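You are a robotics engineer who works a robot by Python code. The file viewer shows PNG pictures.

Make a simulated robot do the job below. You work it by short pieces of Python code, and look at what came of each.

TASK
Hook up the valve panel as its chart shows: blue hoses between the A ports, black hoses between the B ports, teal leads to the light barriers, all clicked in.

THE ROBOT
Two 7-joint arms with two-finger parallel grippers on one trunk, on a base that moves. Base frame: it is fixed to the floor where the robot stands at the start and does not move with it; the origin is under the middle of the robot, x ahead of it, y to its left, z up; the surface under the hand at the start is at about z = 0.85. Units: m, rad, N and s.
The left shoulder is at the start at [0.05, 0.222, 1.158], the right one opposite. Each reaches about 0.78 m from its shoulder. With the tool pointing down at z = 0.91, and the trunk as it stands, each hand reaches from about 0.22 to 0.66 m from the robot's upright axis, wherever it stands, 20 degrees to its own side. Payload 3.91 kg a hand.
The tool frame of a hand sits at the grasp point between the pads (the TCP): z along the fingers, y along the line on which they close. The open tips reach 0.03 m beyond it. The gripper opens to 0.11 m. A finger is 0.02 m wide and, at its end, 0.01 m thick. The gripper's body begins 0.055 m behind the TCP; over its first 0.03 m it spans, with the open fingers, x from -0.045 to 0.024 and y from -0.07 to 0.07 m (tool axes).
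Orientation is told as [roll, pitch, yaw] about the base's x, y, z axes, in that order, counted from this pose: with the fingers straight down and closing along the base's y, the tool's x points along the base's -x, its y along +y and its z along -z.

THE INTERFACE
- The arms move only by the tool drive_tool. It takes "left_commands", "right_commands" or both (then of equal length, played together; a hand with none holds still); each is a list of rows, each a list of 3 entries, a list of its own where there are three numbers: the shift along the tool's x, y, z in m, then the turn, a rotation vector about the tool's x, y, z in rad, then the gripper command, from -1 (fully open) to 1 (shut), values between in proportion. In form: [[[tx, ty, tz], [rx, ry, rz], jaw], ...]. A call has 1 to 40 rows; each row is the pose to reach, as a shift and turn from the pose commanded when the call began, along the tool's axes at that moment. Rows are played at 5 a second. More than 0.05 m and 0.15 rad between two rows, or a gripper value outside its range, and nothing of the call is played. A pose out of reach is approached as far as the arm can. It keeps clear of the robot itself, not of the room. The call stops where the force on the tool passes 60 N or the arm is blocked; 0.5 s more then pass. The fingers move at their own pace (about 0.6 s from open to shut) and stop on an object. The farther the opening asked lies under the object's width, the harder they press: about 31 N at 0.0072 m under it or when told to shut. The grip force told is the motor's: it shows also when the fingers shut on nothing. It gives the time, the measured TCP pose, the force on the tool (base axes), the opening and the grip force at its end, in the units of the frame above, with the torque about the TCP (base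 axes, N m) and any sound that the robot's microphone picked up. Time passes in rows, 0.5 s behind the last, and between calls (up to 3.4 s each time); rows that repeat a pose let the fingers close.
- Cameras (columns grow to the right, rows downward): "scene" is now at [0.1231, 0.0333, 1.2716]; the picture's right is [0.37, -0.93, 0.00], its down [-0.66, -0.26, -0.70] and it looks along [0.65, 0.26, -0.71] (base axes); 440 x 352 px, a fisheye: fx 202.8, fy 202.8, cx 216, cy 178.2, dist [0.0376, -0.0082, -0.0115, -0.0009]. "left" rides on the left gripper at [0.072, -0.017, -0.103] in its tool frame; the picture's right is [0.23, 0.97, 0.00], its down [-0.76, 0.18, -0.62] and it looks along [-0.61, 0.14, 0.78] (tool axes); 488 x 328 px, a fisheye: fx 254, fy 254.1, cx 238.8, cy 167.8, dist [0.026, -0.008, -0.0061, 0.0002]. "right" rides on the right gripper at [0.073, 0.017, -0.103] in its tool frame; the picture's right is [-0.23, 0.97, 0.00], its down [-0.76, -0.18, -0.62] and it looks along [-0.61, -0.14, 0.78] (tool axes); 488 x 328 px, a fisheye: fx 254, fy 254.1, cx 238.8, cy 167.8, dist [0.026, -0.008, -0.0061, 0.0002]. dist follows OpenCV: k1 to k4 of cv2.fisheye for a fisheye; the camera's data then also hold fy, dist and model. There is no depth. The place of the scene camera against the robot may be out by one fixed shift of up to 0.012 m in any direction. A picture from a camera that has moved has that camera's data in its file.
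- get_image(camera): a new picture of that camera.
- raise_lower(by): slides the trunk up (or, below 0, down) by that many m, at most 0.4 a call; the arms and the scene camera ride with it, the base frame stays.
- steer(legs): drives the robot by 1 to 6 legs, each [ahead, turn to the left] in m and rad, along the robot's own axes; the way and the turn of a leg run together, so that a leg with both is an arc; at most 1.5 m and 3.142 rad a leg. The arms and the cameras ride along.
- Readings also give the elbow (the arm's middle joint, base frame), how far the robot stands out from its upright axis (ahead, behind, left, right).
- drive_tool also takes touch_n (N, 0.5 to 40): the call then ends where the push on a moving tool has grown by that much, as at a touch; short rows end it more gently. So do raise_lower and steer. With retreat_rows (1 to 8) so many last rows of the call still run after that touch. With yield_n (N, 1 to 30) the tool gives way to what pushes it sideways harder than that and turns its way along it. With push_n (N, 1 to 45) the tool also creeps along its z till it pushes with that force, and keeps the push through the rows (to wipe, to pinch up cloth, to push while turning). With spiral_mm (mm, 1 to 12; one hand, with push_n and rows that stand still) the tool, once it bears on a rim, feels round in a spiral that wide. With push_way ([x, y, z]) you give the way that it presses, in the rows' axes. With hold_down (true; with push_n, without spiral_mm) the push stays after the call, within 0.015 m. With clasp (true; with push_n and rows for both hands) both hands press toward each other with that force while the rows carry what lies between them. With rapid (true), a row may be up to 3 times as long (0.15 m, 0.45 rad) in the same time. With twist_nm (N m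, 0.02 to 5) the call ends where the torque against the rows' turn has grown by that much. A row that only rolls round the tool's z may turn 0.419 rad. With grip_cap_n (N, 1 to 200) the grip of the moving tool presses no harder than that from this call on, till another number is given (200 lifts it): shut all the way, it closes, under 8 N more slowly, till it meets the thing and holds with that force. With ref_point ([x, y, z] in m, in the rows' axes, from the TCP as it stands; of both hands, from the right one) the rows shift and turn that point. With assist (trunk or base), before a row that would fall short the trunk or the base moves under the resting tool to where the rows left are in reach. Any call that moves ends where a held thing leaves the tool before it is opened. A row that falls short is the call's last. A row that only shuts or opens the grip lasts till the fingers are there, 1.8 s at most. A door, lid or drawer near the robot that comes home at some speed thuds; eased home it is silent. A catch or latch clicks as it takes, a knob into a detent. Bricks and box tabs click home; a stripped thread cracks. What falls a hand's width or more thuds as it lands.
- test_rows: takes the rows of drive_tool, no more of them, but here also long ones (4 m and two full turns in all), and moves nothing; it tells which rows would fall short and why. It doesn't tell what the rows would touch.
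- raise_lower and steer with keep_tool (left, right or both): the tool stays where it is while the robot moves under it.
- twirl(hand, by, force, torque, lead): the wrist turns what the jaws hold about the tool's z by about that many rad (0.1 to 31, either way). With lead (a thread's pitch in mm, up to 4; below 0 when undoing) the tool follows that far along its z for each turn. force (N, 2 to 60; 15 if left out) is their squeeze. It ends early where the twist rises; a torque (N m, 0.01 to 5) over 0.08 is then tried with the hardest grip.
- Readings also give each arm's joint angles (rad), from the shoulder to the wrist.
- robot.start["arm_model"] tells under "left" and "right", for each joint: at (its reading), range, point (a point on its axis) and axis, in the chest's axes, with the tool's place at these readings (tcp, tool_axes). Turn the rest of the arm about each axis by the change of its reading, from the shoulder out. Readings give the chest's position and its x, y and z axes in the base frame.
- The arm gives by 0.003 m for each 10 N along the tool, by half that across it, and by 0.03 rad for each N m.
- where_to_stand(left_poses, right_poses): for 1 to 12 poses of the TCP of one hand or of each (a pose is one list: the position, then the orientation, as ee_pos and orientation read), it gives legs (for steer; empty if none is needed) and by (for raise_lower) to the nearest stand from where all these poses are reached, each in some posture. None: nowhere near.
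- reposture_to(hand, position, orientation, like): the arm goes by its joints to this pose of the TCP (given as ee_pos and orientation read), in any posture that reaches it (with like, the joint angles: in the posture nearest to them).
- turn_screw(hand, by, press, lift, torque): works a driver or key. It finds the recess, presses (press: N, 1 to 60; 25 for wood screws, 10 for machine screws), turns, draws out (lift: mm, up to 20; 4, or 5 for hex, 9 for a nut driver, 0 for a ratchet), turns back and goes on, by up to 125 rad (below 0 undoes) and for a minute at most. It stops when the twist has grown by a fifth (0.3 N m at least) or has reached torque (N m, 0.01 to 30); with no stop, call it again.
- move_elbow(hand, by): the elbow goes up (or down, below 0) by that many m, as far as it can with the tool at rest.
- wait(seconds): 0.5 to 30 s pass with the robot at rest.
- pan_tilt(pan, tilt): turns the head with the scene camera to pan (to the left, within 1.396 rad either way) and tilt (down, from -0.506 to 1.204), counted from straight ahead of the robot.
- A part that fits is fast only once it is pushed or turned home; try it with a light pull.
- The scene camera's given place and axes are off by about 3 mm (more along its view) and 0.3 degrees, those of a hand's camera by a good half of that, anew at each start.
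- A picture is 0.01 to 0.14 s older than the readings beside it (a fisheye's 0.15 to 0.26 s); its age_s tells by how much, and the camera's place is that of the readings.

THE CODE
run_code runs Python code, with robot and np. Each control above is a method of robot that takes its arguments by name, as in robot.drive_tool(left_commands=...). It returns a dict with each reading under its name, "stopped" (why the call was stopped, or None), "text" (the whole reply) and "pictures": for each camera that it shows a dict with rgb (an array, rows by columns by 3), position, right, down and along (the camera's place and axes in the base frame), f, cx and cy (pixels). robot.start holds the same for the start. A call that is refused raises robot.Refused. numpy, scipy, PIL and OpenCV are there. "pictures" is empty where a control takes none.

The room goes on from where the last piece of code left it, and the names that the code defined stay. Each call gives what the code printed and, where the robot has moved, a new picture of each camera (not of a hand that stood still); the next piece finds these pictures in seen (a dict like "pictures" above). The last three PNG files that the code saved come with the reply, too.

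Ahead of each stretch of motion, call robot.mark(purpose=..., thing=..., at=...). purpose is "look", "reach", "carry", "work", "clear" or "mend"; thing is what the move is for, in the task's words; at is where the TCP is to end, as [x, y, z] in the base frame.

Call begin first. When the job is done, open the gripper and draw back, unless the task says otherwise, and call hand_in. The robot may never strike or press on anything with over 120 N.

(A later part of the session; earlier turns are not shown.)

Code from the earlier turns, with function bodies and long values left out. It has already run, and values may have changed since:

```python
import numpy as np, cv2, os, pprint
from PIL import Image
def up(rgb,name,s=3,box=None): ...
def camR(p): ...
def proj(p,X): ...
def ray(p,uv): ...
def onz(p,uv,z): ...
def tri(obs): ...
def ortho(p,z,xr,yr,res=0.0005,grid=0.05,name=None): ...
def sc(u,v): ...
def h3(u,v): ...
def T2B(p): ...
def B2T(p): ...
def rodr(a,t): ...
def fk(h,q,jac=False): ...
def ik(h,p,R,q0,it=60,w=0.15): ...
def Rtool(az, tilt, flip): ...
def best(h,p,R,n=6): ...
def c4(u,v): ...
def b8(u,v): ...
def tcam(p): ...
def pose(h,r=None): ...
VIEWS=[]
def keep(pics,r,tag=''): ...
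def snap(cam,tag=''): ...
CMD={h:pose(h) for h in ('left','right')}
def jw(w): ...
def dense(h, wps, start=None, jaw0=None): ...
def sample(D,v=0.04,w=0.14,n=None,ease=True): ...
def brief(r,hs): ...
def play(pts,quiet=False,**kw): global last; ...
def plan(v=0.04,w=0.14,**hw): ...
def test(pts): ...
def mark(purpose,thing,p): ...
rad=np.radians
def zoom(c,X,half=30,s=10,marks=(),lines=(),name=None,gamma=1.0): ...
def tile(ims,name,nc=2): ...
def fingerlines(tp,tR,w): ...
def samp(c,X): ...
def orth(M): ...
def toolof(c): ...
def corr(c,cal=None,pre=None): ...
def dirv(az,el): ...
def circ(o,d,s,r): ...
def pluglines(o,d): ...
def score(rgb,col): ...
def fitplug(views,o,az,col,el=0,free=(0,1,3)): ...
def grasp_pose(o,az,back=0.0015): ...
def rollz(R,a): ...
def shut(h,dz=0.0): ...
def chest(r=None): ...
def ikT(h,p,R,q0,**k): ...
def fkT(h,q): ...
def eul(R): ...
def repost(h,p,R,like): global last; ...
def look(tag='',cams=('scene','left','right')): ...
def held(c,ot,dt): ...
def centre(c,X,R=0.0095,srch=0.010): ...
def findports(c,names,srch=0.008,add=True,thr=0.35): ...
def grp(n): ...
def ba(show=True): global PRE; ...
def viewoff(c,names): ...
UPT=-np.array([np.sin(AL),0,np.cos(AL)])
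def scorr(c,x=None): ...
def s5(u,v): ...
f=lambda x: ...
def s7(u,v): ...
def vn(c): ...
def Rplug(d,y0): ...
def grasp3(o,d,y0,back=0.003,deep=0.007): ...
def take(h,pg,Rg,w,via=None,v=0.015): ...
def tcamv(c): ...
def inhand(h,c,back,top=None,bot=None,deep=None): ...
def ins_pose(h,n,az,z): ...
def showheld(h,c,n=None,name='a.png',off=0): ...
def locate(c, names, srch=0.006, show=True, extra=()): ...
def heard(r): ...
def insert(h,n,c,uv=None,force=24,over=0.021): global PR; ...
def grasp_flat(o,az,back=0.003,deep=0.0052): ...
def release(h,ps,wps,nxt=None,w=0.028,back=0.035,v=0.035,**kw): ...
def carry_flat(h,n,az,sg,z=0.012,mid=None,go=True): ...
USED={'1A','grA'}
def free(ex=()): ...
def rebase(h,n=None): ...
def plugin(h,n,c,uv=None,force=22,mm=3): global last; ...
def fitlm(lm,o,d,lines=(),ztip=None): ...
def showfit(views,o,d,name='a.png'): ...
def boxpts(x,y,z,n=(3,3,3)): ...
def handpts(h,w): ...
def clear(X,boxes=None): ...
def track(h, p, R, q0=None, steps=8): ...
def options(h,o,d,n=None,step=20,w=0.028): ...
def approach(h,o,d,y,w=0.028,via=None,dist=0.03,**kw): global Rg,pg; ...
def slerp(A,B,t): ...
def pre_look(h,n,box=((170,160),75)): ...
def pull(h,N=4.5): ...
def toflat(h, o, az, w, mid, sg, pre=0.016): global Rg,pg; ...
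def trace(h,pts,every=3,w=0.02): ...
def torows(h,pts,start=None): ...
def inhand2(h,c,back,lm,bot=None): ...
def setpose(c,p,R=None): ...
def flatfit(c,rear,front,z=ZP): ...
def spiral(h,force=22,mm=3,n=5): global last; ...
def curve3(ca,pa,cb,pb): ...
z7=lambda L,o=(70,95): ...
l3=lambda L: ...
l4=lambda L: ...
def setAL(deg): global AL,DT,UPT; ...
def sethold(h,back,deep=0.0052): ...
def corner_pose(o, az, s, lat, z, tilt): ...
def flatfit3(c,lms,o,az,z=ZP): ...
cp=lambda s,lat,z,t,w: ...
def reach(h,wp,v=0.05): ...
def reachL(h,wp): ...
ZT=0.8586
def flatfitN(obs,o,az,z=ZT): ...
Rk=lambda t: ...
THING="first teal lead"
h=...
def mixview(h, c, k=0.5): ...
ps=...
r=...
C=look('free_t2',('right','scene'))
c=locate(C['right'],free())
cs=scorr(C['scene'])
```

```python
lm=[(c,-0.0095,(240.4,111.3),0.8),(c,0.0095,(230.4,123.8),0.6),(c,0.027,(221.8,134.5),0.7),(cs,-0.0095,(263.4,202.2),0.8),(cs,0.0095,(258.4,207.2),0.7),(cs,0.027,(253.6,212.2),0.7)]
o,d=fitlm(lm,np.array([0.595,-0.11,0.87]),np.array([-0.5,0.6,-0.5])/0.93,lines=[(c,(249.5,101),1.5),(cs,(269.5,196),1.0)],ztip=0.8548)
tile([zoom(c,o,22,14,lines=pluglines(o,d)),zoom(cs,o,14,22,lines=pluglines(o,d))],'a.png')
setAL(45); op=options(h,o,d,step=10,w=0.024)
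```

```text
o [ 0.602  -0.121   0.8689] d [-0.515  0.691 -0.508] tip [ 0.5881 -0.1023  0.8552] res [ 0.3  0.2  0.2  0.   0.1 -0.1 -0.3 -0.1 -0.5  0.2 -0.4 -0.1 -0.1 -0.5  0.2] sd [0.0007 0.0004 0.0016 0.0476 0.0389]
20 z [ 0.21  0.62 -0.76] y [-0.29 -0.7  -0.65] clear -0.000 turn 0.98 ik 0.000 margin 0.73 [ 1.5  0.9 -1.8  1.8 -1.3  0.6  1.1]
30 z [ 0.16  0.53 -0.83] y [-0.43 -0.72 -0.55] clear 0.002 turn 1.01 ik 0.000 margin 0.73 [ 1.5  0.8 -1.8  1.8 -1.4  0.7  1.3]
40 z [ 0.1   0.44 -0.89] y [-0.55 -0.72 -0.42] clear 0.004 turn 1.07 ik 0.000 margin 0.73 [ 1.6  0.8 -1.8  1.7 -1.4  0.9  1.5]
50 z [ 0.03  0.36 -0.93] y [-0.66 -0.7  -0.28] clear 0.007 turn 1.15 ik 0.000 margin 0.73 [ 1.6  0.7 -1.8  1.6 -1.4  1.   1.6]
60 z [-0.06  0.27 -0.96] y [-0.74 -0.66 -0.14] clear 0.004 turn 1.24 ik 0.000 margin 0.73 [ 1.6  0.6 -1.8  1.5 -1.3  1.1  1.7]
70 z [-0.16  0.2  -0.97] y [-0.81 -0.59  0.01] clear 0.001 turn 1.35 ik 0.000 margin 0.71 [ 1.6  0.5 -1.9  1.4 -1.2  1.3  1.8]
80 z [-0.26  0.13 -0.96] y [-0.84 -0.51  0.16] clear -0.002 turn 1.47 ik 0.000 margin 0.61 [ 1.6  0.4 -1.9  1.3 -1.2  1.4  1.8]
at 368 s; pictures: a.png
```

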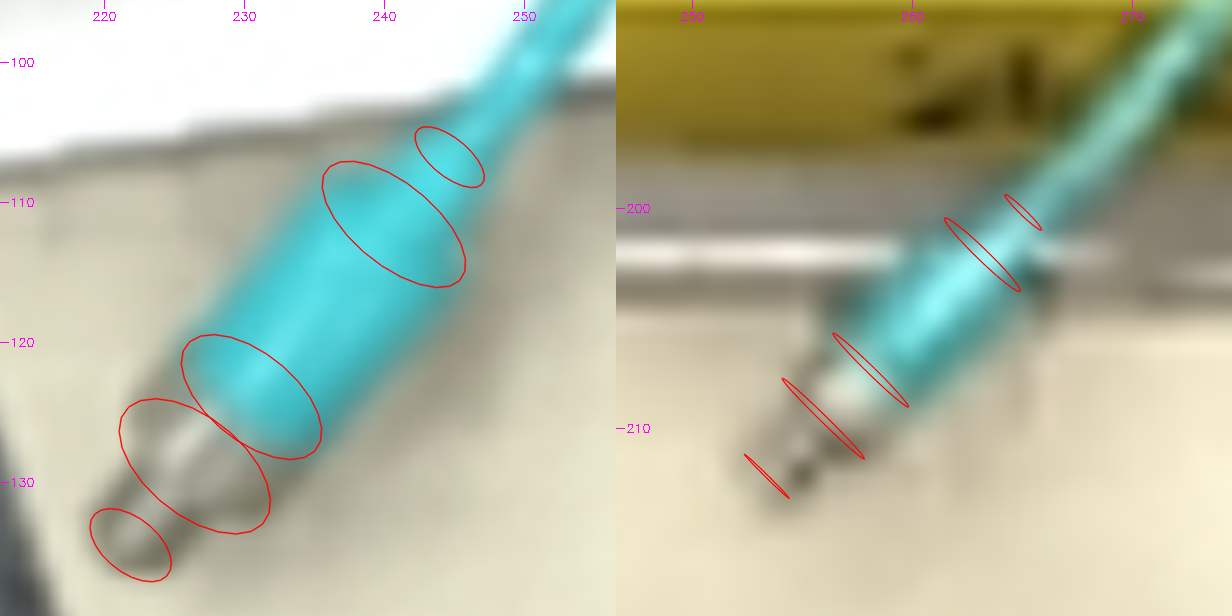

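```python
y=op[50][1][:,1]
c1=approach(h,o,d,y,w=0.024)
```

```text
10 rows: every row is in reach
right p [ 0.5953 -0.1385  0.9287] dp [ 1.9 -0.6 -1.4] dR [-0.001  0.004 -0.001] F [ 1.1  0.2 -0.3] w 0.0245 g 0.0 q [ 1.73  0.7  -1.93  1.68 -1.25  1.01  1.57]
t 371.1 chest [ 0.1274 -0.0178  1.149 ] stopped None ["right joints allow a turn about the tool's z of: [1.745, -4.538]"]
located by ['X2'] shift [ 2.1 -0.4  0.  -0.1 -0.3 -0.1] res [-0.  -0.1]
at 371 s; pictures: scene, right, a.png
```

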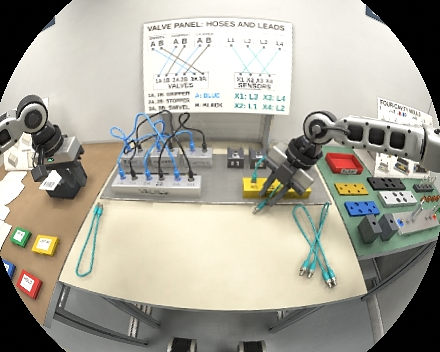

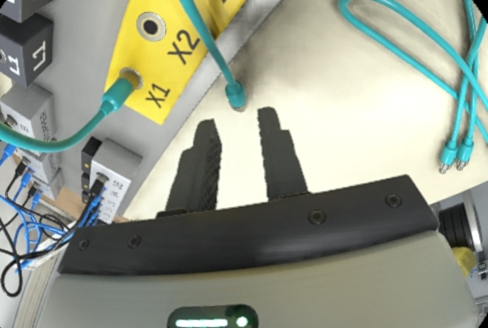

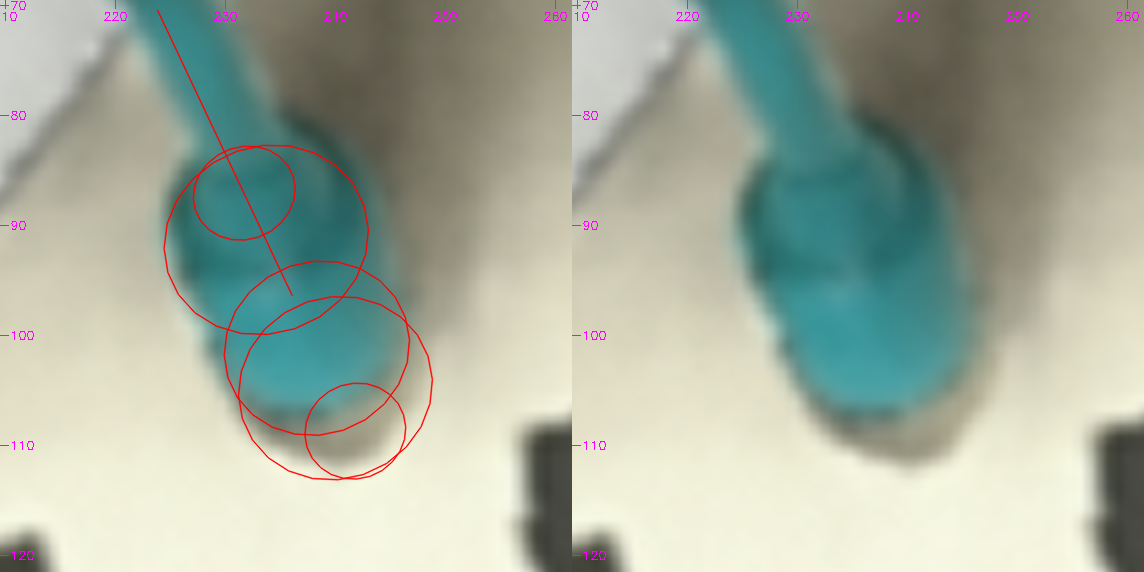

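```python
lm2=[(a_,s_,u_,g_*1.6) for a_,s_,u_,g_ in lm]+[(c1,-0.0095,(233.8,88.4),0.6),(c1,0.0095,(237.5,99.3),0.6),(c1,0.027,(240.8,107.6),0.9)]
o,d=fitlm(lm2,o,d,lines=[(c1,(227,73),1.5)],ztip=0.8548)
pg,Rg=grasp3(o,d,y,deep=0.0060); print('clear',clear(handpts(h,0.024)@Rg.T+pg))
r=take(h,pg,Rg,0.024,via=pg-0.014*Rg[:,2]+0.003*(Rg@UPT))
sethold(h,0.003,0.006)
C=look('held',(h,)); showheld(h,C[h])
```

```text
o [ 0.6028 -0.121   0.867 ] d [-0.518  0.71  -0.477] tip [ 0.5888 -0.1018  0.8542] res [ 0.5 -0.2  0.1 -0.5 -0.2 -0.5 -0.3  0.1 -0.5  0.3 -0.5 -0.  -0.4  0.2  0.5  0.1  0.2  0.2  0.3 -0.4] sd [0.0003 0.0006 0.0007 0.0206 0.0167]
clear 0.004740398029199455
right p [ 0.598  -0.1281  0.8936] dp [-1.7  1.3 -0.1] dR [-0.001  0.006  0.003] F [ 0.1 -0.5  0.3] w 0.0121 g 31.1 q [ 1.64  0.66 -1.93  1.62 -1.25  0.94  1.54]
t 373.1 chest [ 0.1274 -0.0178  1.149 ] stopped None ["right joints allow a turn about the tool's z of: [1.745, -4.538]"]
at 373 s; pictures: scene, right, a.png
```

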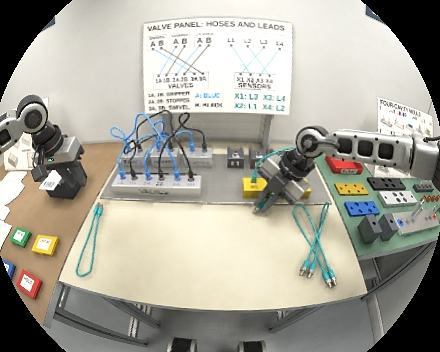

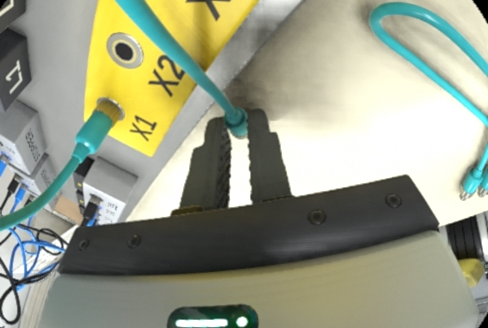

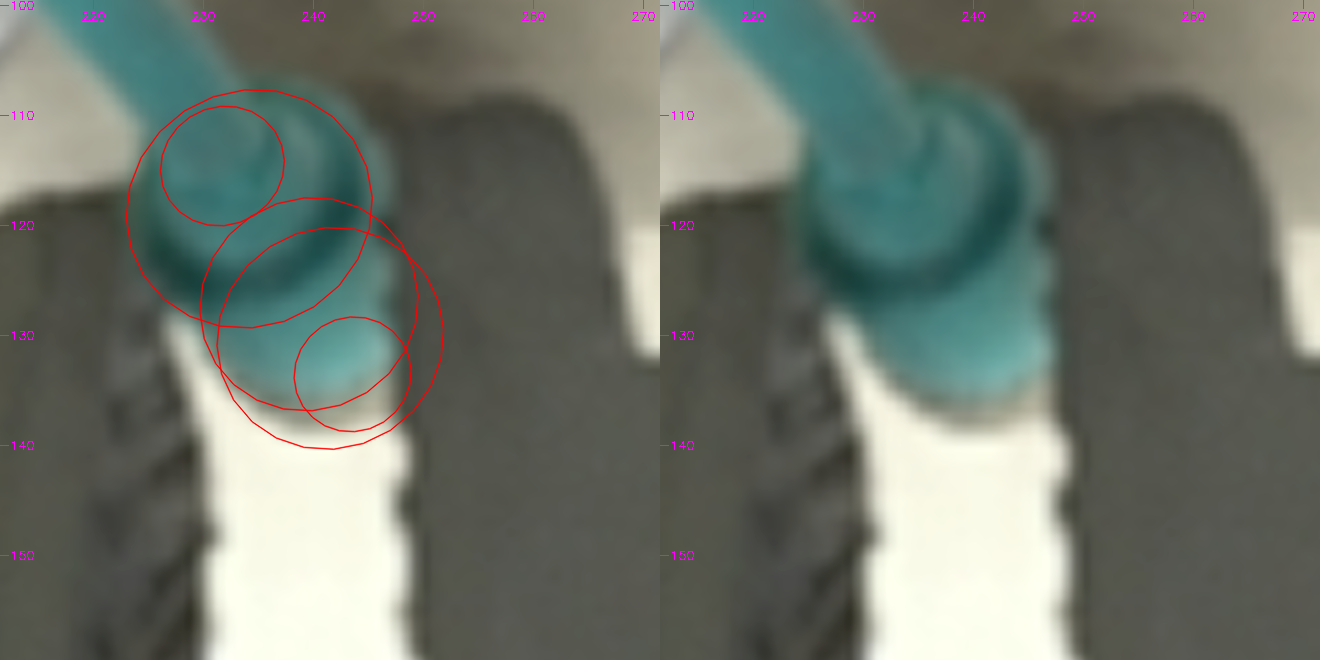

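```python
inhand(h,C[h],0.003,106.6,136.0)
pg,Rg=CMD[h]; pi_,Ri=ins_pose(h,'L3',rad(0),0.014); print(pi_)
wp=[(pg+[-0.003,-0.005,0.045],slerp(Rg,Ri,0.12),1),(np.array([0.63,-0.19,1.0]),slerp(Rg,Ri,0.65),1),(np.array([0.73,-0.208,0.99]),Ri,1),(pi_,Ri,1)]
pts=plan(v=0.022,right=wp); t=test(pts); trace(h,pts[h],4)
if 'every row' in t['text']:
    mark("carry",THING+" to L3",pi_); r=play(pts); c=pre_look(h,'L3')
```

```text
deep 0.0054 tilt -0.007 extent [106.6106 135.9887]
[ 0.7778 -0.207   0.9576]
16 rows: every row is in reach
1 [ 0.598 -0.13   0.907] [ 1.67  0.67 -1.93  1.66 -1.28  0.96  1.56] 0.000 elbow [ 0.42 -0.41  1.17]
5 [ 0.606 -0.161  0.982] [ 1.91  0.73 -1.95  1.86 -1.55  1.07  1.56] 0.000 elbow [ 0.4  -0.43  1.22]
9 [ 0.662 -0.2    0.998] [ 1.94  0.75 -2.02  1.87 -1.96  1.02  1.42] 0.000 elbow [ 0.39 -0.43  1.22]
13 [ 0.745 -0.208  0.984] [ 1.82  0.63 -2.04  1.6  -2.17  0.86  1.29] 0.000 elbow [ 0.42 -0.41  1.2 ]
16 [ 0.778 -0.207  0.958] [ 1.73  0.55 -2.02  1.41 -2.15  0.78  1.23] 0.000 elbow [ 0.43 -0.38  1.18]
right p [ 0.7769 -0.2045  0.9526] dp [-0.9  2.5 -5. ] dR [-0.001  0.007 -0.   ] F [ 0.5  0.6 -0.3] w 0.0122 g 31.6 q [ 1.78  0.52 -2.13  1.4  -2.11  0.73  1.26]
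t 376.7 chest [ 0.1264 -0.0169  1.1478] stopped None ["right joints allow a turn about the tool's z of: [2.618, -4.538]"]
located by ['L1', 'L2', 'L4'] shift [ 1.5  1.3  1.8  0.5 -0.5  2.9] res [-0.1  0.2 -0.  -0.1 -0.  -0.2]
at 377 s; pictures: scene, right, a.png
```

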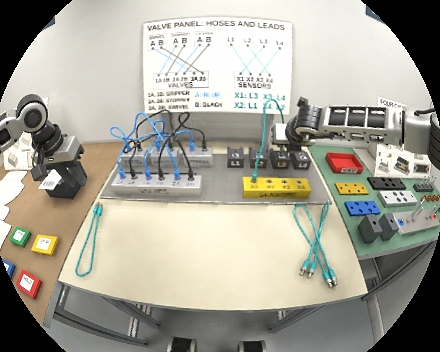

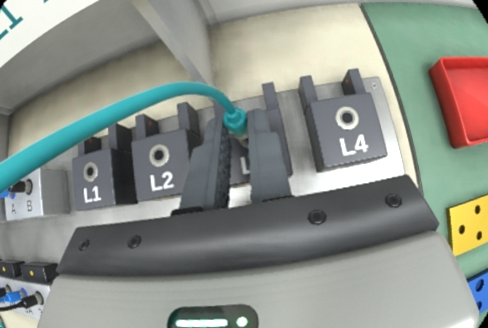

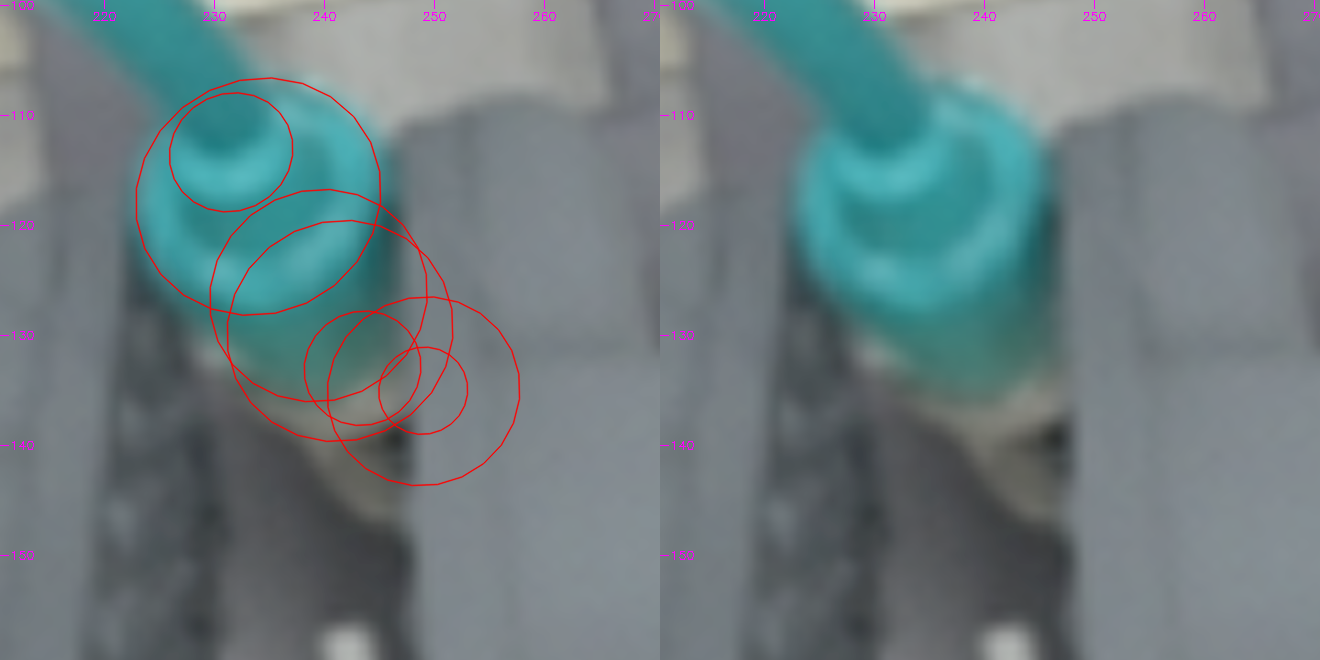

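```python
r,c2=plugin(h,'L3',c,uv=(248.7,135.5)); print(heard(r))
if 'snap' in r['text'] or 'click' in r['text']:
    Fz,ps=pull(h)
```

```text
correction [  0.6  -2.5 -12.3] turn [-0.001 -0.005 -0.   ]
right p [ 0.7761 -0.2067  0.9317] dp [ -1.3   0.4 -13.9] dR [ 0.003 -0.031 -0.003] F [-3.1 -0.4  2.5] w 0.0122 g 30.9 q [ 1.72  0.53 -2.11  1.4  -2.26  0.71  1.36]
t 380.5 chest [ 0.1252 -0.0169  1.1464] stopped stopped in row 5 (right hand): it sank and bears again, or is held from two sides; the commanded pose is now the measured one ["right joints allow a turn about the tool's z of: [2.443, -4.538]", 'the right tool went since the first touch: [-0.0015, 0.0001, -0.0108]', 'heard: snap', 'stopped in row 5 (right hand): it sank and bears again, or is held from two sides; the commanded pose is now the measured one']
tip rel. port [  0.8  -0.2 -10. ]
['heard: snap']
pull [-2.8  1.  -5.2] []
at 382 s; pictures: scene, right
```

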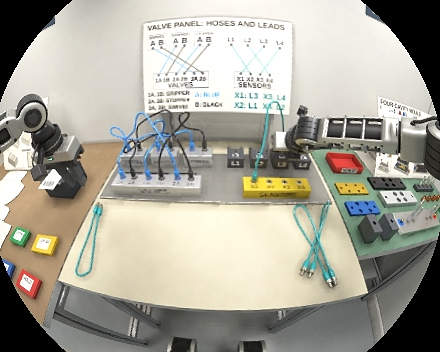

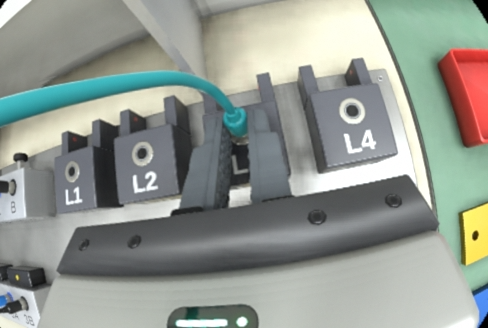

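```python
USED.add('L3'); ps_R=ps
C=look('t34',('scene',)); cs=scorr(C['scene'])
ortho(cs,ZT,(0.36,0.64),(-0.38,-0.15),res=0.0003,grid=0.05,name='a.png')
v1=[v for v in VIEWS if v['tag']=='pre' and v['cam']=='right'][-1]
zoom(corr(v1),(410,90),90,5,name='b.png');
```

```text
at 382 s; pictures: a.png, b.png
```

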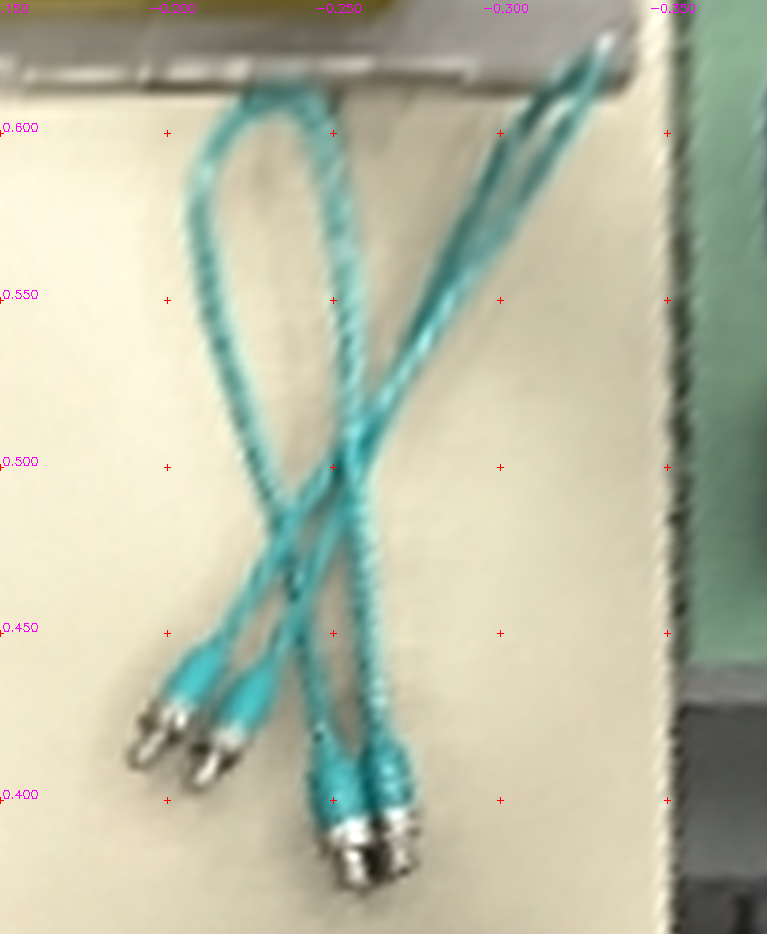

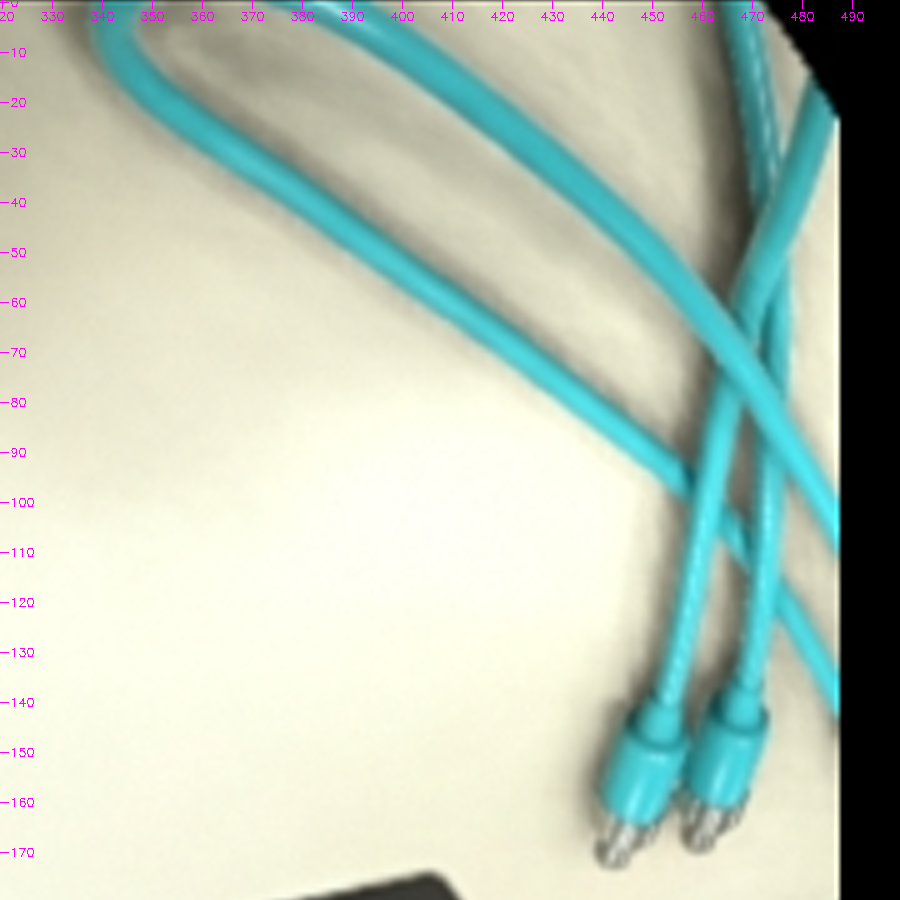

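```python
THING="first teal lead"; Rr=CMD[h][1]
o3=np.array([0.408,-0.266,ZT]); az3=rad(184)
p1,R1=corner_pose(o3,az3,-0.035,0,0.897,12); print(p1)
wr=[(np.array([0.68,-0.23,1.02]),Rr,jw(0.024)),(np.array([0.54,-0.26,1.01]),slerp(Rr,R1,0.55),jw(0.024)),(p1,R1,jw(0.024))]
print(reachL(h,[(ps-0.035*Rr[:,2],Rr,0.5)]+wr+[(*grasp_flat(o3,az3),0.5)]))
r=release(h,ps,wr,("second teal lead",p1),w=0.024); THING="second teal lead"
C=look('t3pre',('right','scene')); c=locate(C['right'],free()); cs=scorr(C['scene'])
Image.fromarray(cv2.resize(C['right']['rgb'],None,fx=2.5,fy=2.5,interpolation=cv2.INTER_CUBIC)).save('b.png')
zoom(c,o3+[0.015,0.01,0],60,8,name='a.png');
```

```text
[ 0.4394 -0.2638  0.9284]
every row is in reach
released, F [-0.   0.6 -0.2] []
right p [ 0.44   -0.2632  0.9281] dp [ 0.6  0.6 -0.3] dR [ 0.003  0.006 -0.003] F [ 1.1 -0.6 -0.1] w 0.0244 g 0.0 q [ 1.99  1.03 -2.18  2.17 -1.35  1.38  0.93]
t 386.2 chest [ 0.1257 -0.0174  1.1466] stopped None ["right joints allow a turn about the tool's z of: [2.094, -3.84]"]
no ports seen
at 386 s; pictures: scene, right, b.png, a.png
```

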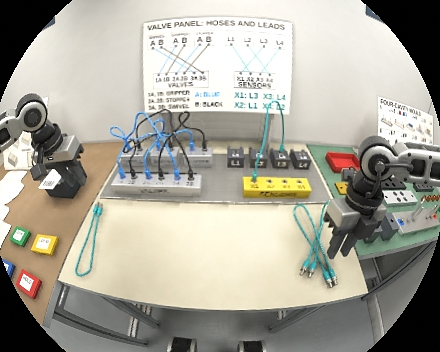

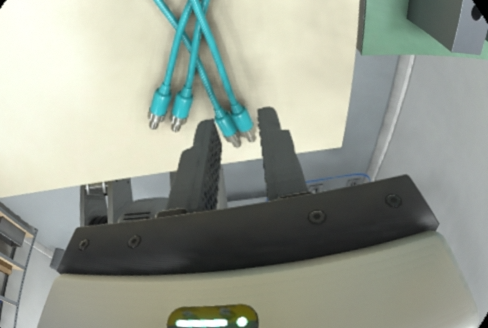

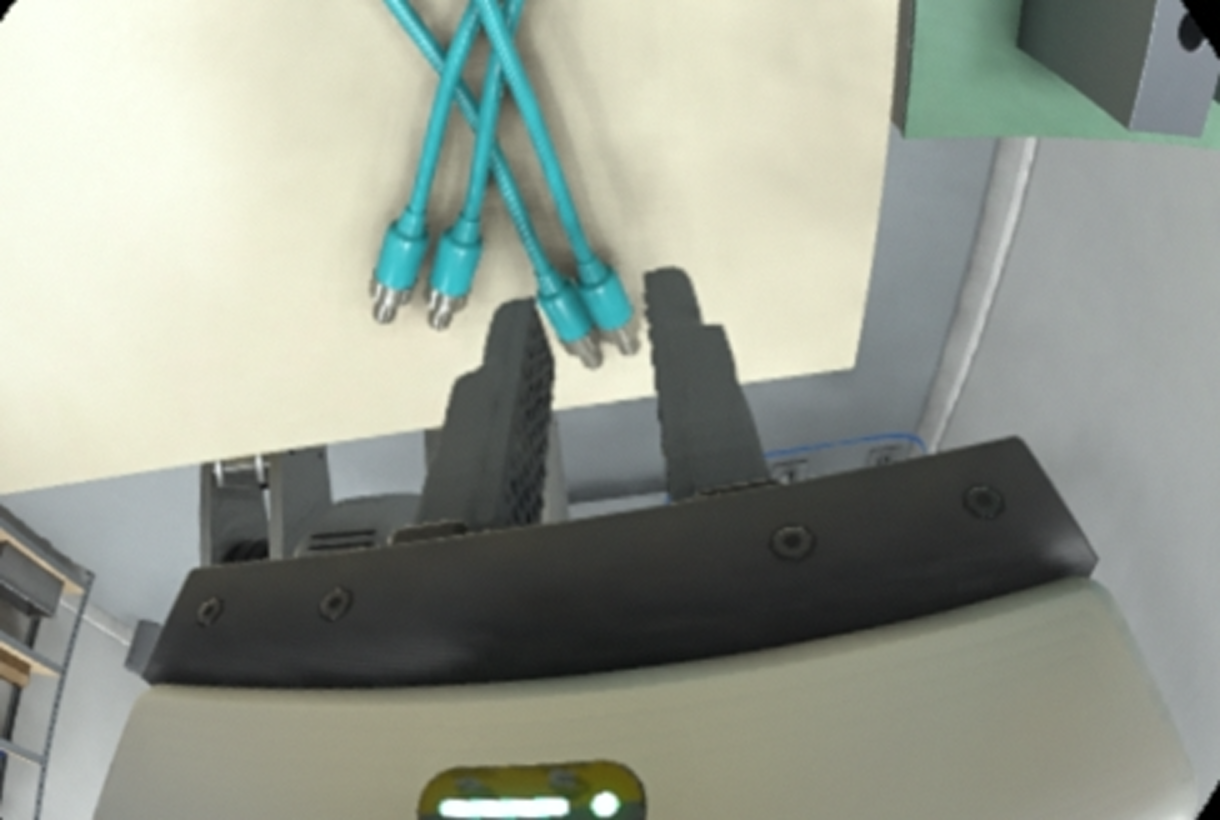

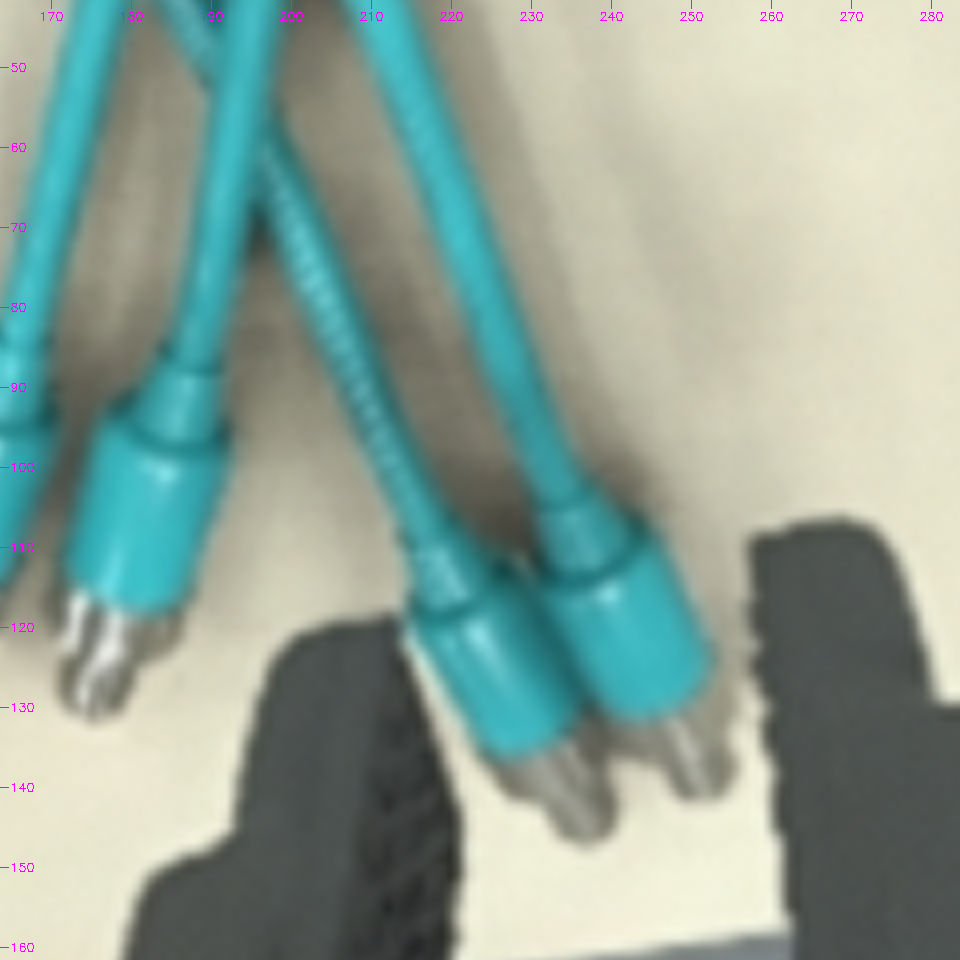

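```python
oR,azR=flatfitN([(c,-0.0095,(237.6,110.8),0.7),(c,0.0095,(245,126.8),0.7),(c,0.027,(251.6,139.5),0.8)],o3,az3)
oL,azL=flatfitN([(c,-0.0095,(221.6,116),0.7),(c,0.0095,(229.6,131.8),0.7),(c,0.027,(237.2,144.5),0.8)],o3,az3)
zoom(cs,(320,255),28,16,name='a.png')
T3r=[(233.5,101),(228,88),(221,70),(212,48),(203,24),(196,5)]
for uv in T3r: print(uv,[onz(c,np.array(uv,float),z)[:2].round(4) for z in (0.858,0.865,0.872)])
for uv in [(216,106),(209,89),(200,68),(188,48)]: print('L',uv,onz(c,np.array(uv,float),0.856)[:2].round(4))
for uv in [(188,85),(191,66),(195,46),(200,25)]: print('T4low',uv,onz(c,np.array(uv,float),0.859)[:2].round(4))
```

```text
[ 0.4039 -0.2662  3.3354] 191.1 [-0.6 -1.4  0.4  0.1  0.3  1.8]
[ 0.401  -0.253   3.3297] 190.8 [-0.5 -0.9  0.6  0.1  0.   1.2]
(233.5, 101) [array([ 0.4216, -0.263 ]), array([ 0.4266, -0.2636]), array([ 0.4315, -0.2642])]
(228, 88) [array([ 0.4339, -0.2611]), array([ 0.4383, -0.2618]), array([ 0.4427, -0.2625])]
(221, 70) [array([ 0.4495, -0.2591]), array([ 0.4532, -0.2599]), array([ 0.4569, -0.2607])]
(212, 48) [array([ 0.467 , -0.2566]), array([ 0.4699, -0.2575]), array([ 0.4728, -0.2585])]
(203, 24) [array([ 0.4845, -0.2547]), array([ 0.4867, -0.2557]), array([ 0.4888, -0.2567])]
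(196, 5) [array([ 0.4977, -0.2535]), array([ 0.4993, -0.2545]), array([ 0.5008, -0.2556])]
L (216, 106) [ 0.4182 -0.2487]
L (209, 89) [ 0.4346 -0.2471]
L (200, 68) [ 0.453 -0.245]
L (188, 48) [ 0.4697 -0.2409]
T4low (188, 85) [ 0.4431 -0.2338]
T4low (191, 66) [ 0.4574 -0.24  ]
T4low (195, 46) [ 0.4712 -0.2464]
T4low (200, 25) [ 0.4846 -0.2529]
at 386 s; pictures: a.png
```

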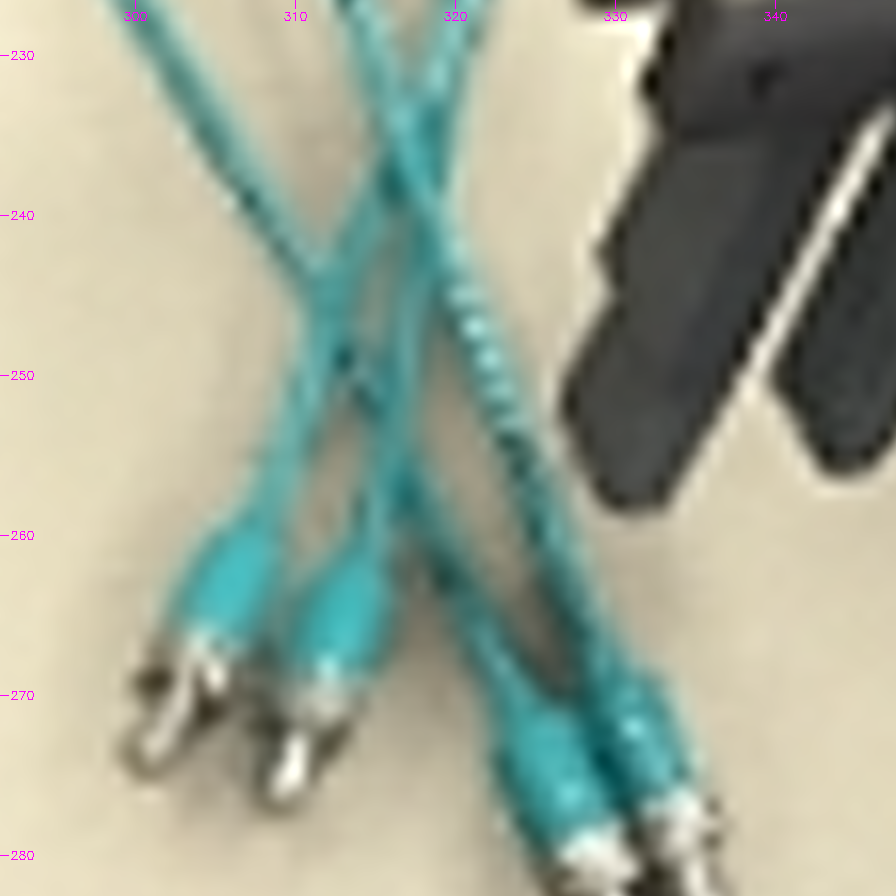

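```python
print('right'); TR=curve3(c,T3r,cs,[(330.5,271),(328.5,267),(326.5,262),(324,255),(321.5,247),(319,240.5),(316.5,234.5),(313.5,227)])
print('left'); TL=curve3(c,[(216,106),(209,89),(200,68),(188,48)],cs,[(325.5,273),(322.5,268),(319.5,262.5),(316.5,256),(313,249),(309,242)])
```

```text
right
[ 0.422 -0.263  0.858] err px 0.0 at 28
[ 0.434 -0.261  0.858] err px 0.0 at 61
[ 0.45  -0.259  0.859] err px 0.0 at 103
[ 0.469 -0.257  0.862] err px 0.0 at 152
[ 0.486 -0.255  0.863] err px 0.0 at 195
[ 0.499 -0.254  0.863] err px 0.0 at 225
left
[ 0.419 -0.249  0.856] err px 0.0 at 38
[ 0.433 -0.247  0.854] err px 0.0 at 88
[ 0.451 -0.244  0.852] err px 0.0 at 147
[ 0.468 -0.24   0.852] err px 0.0 at 208
at 386 s; pictures: none, as the robot has not moved
```

```python
oc=np.array([0.451,-0.2593,0.859]); azc=rad(187.5)
cp=lambda s,lat,z,t,w:(*corner_pose(oc,azc,s,lat,z,t),jw(w))
# lat is to the left of the plug's heading, which here is to the robot's right
rows=[cp(0,0.001,z,t,0.009) for z,t in ((0.884,11),(0.870,10),(0.861,8),(0.8558,8))]+[cp(s,l,0.8552,8,0.009) for s,l in ((0.001,0.005),(0.004,0.013),(0.007,0.021),(0.009,0.027))]+[cp(0.009,0.0255,0.862,10,0.016),cp(0.012,0.022,0.869,14,0.022)]
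mark("reach",THING,rows[3][0]); r=play({h:rows})
C=look('t3sw',('right','scene')); c=mixview(h,C['right']); cs=scorr(C['scene'])
zoom(c,oR+[0.005,-0.01,0],55,8,lines=pluglines(oR,dirv(azR,0))+pluglines(oL,dirv(azL,0)),name='a.png');
```

```text
right p [ 0.4394 -0.283   0.9002] dp [-0.1 -0.  -0.3] dR [-0.002  0.003  0.001] F [ 0.8 -0.6 -0.3] w 0.0215 g 0.1 q [ 1.87  1.07 -2.15  2.12 -1.43  1.39  0.83]
t 388.7 chest [ 0.1262 -0.0165  1.1474] stopped None ["right joints allow a turn about the tool's z of: [2.094, -3.84]"]
at 389 s; pictures: scene, right, a.png
```

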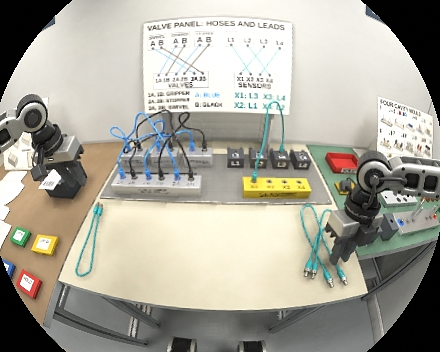

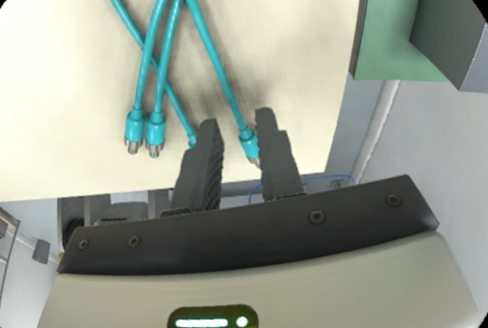

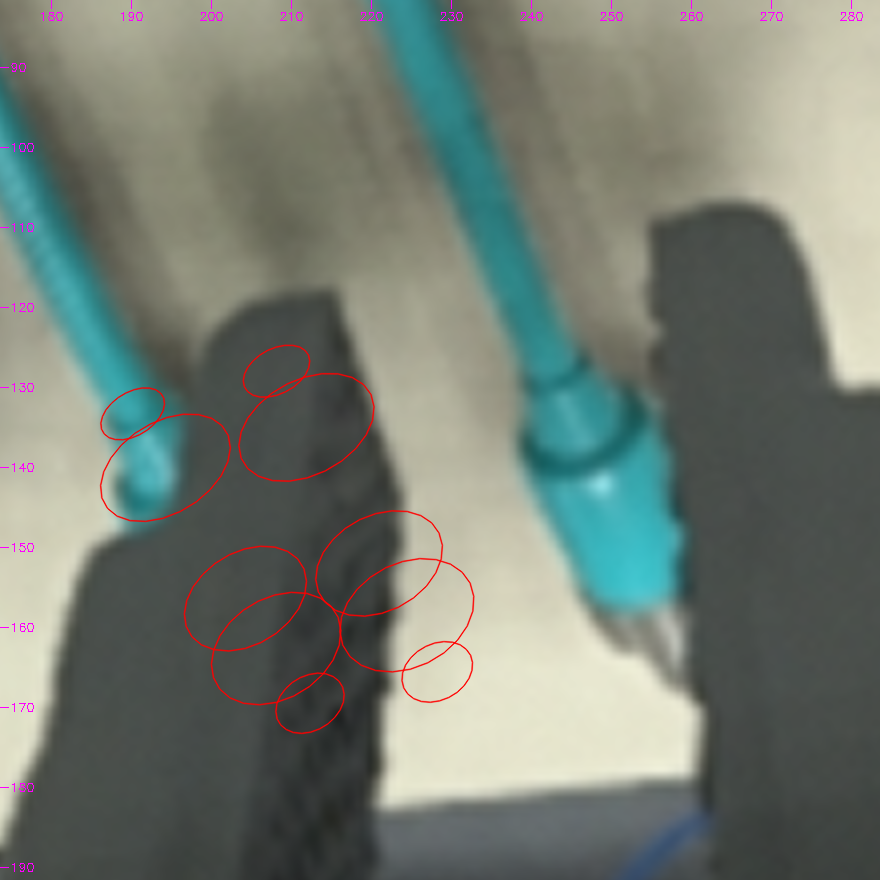

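```python
o,az=flatfitN([(c,-0.0095,(246.6,134.8),0.7),(c,0.0095,(253.6,152),0.7),(c,0.027,(259.8,165.3),1.0)],oR+[0,-0.025,0],azR)
setAL(25); CMD[h]=(c['tp'],CMD[h][1]); pg,Rg=grasp_flat(o,az,back=0.007,deep=0.0056); print(pg)
r=take(h,pg,Rg,0.022,via=pg+[0.005,0,0.009],v=0.011)
sethold(h,0.007,0.0056); C=look('held',(h,)); showheld(h,C[h])
```

```text
[ 0.4    -0.2904  3.3652] 192.8 [-0.1  0.4  0.3 -0.3 -0.3 -0.2]
[ 0.4104 -0.288   0.8844]
right p [ 0.4125 -0.2873  0.8849] dp [2.2 0.7 0.5] dR [-0.002  0.004 -0.005] F [-0.6  0.4  0.6] w 0.0123 g 31.5 q [ 1.8   1.01 -2.18  2.08 -1.35  1.47  0.73]
t 390.9 chest [ 0.1263 -0.0166  1.1474] stopped None ["right joints allow a turn about the tool's z of: [2.269, -3.665]"]
at 391 s; pictures: scene, right, a.png
```

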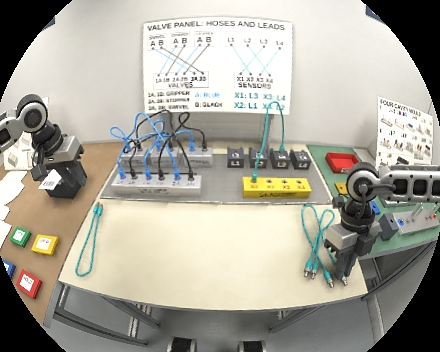

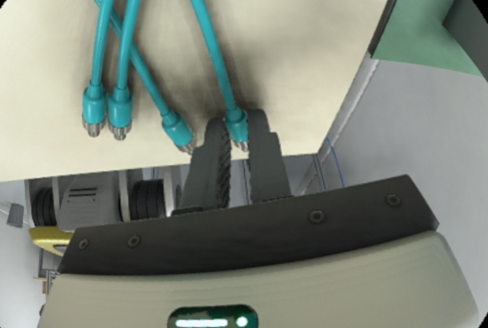

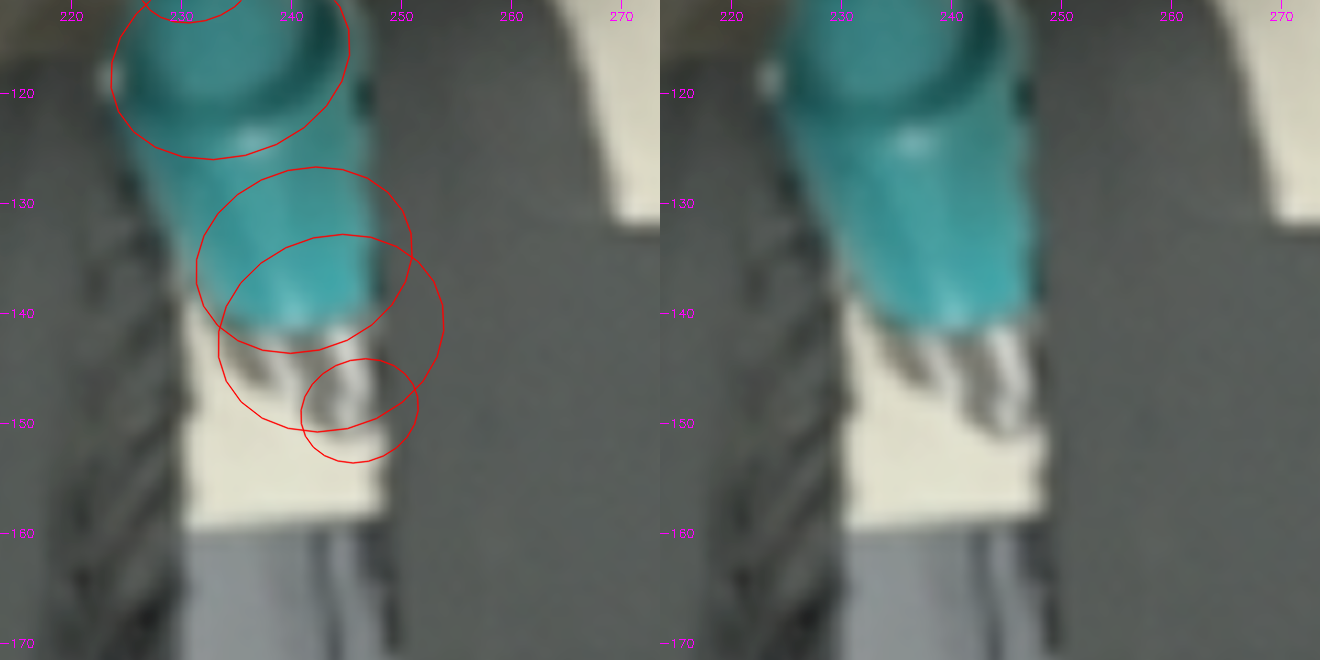

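```python
sethold(h,0.0055,0.0051)
pg,Rg=CMD[h]; pi_,Ri=ins_pose(h,'X4',rad(-24),0.014)
wp=[(pg+[0.005,0,0.06],slerp(Rg,Ri,0.05),1),(np.array([0.49,-0.26,1.09]),slerp(Rg,Ri,0.25),1),(np.array([0.61,-0.21,1.2]),slerp(Rg,Ri,0.45),1)]
pts=plan(v=0.024,right=wp); t=test(pts); trace(h,pts[h],4)
if 'every row' in t['text']:
    mark("carry",THING+" out from under the third lead",wp[-1][0]); r=play(pts)
    C=look('t3up',('scene',)); zoom(C['scene'],(310,190),110,4,name='a.png')
```

```text
19 rows: every row is in reach
1 [ 0.411 -0.288  0.899] [ 1.84  1.04 -2.16  2.11 -1.35  1.5   0.75] 0.000 elbow [ 0.33 -0.49  1.18]
5 [ 0.427 -0.285  0.987] [ 2.04  1.1  -2.02  2.18 -1.24  1.65  0.84] 0.000 elbow [ 0.31 -0.5   1.21]
9 [ 0.471 -0.267  1.064] [ 2.17  1.   -1.9   2.07 -1.17  1.72  0.91] 0.000 elbow [ 0.32 -0.48  1.24]
13 [ 0.526 -0.245  1.133] [ 2.25  0.84 -1.84  1.86 -1.19  1.75  0.93] 0.000 elbow [ 0.34 -0.45  1.28]
17 [ 0.593 -0.217  1.188] [ 2.28  0.64 -1.82  1.57 -1.27  1.73  0.89] 0.000 elbow [ 0.37 -0.4   1.31]
19 [ 0.61 -0.21  1.2 ] [ 2.28  0.58 -1.82  1.5  -1.3   1.71  0.88] 0.000 elbow [ 0.37 -0.39  1.31]
right p [ 0.6142 -0.2107  1.1977] dp [ 4.2 -0.7 -2.3] dR [ 0.003  0.007 -0.002] F [ 0.6 -0.4 -0.7] w 0.0123 g 30.7 q [ 2.28  0.57 -1.83  1.48 -1.29  1.7   0.87]
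t 395.2 chest [ 0.127  -0.0168  1.1491] stopped None ["right joints allow a turn about the tool's z of: [2.269, -3.84]"]
at 396 s; pictures: scene, right, a.png
```

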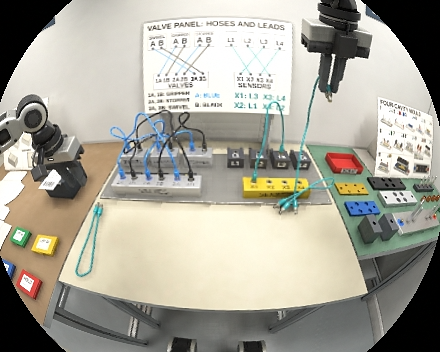

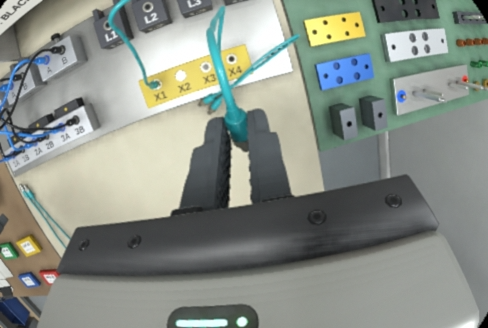

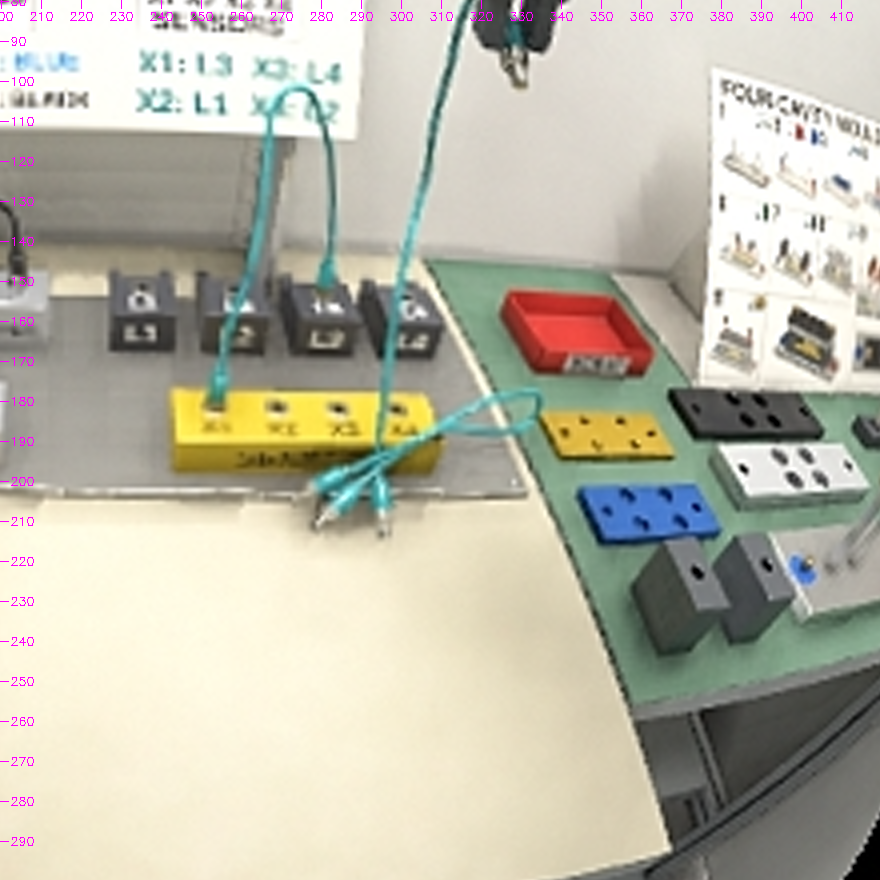

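```python
C=look('t3up',('scene','right')); cs=scorr(C['scene']); c=locate(C['right'],free())
tile([zoom(cs,(305,195),35,9),zoom(c,(245,70),63,5)],'a.png')
```

```text
located by ['X3', 'X4', 'L1'] shift [ 2.5  0.1  0.   0.1 -2.7 -2. ] res [-0.2  0.  -0.  -0.   0.1 -0.3]
at 396 s; pictures: a.png
```

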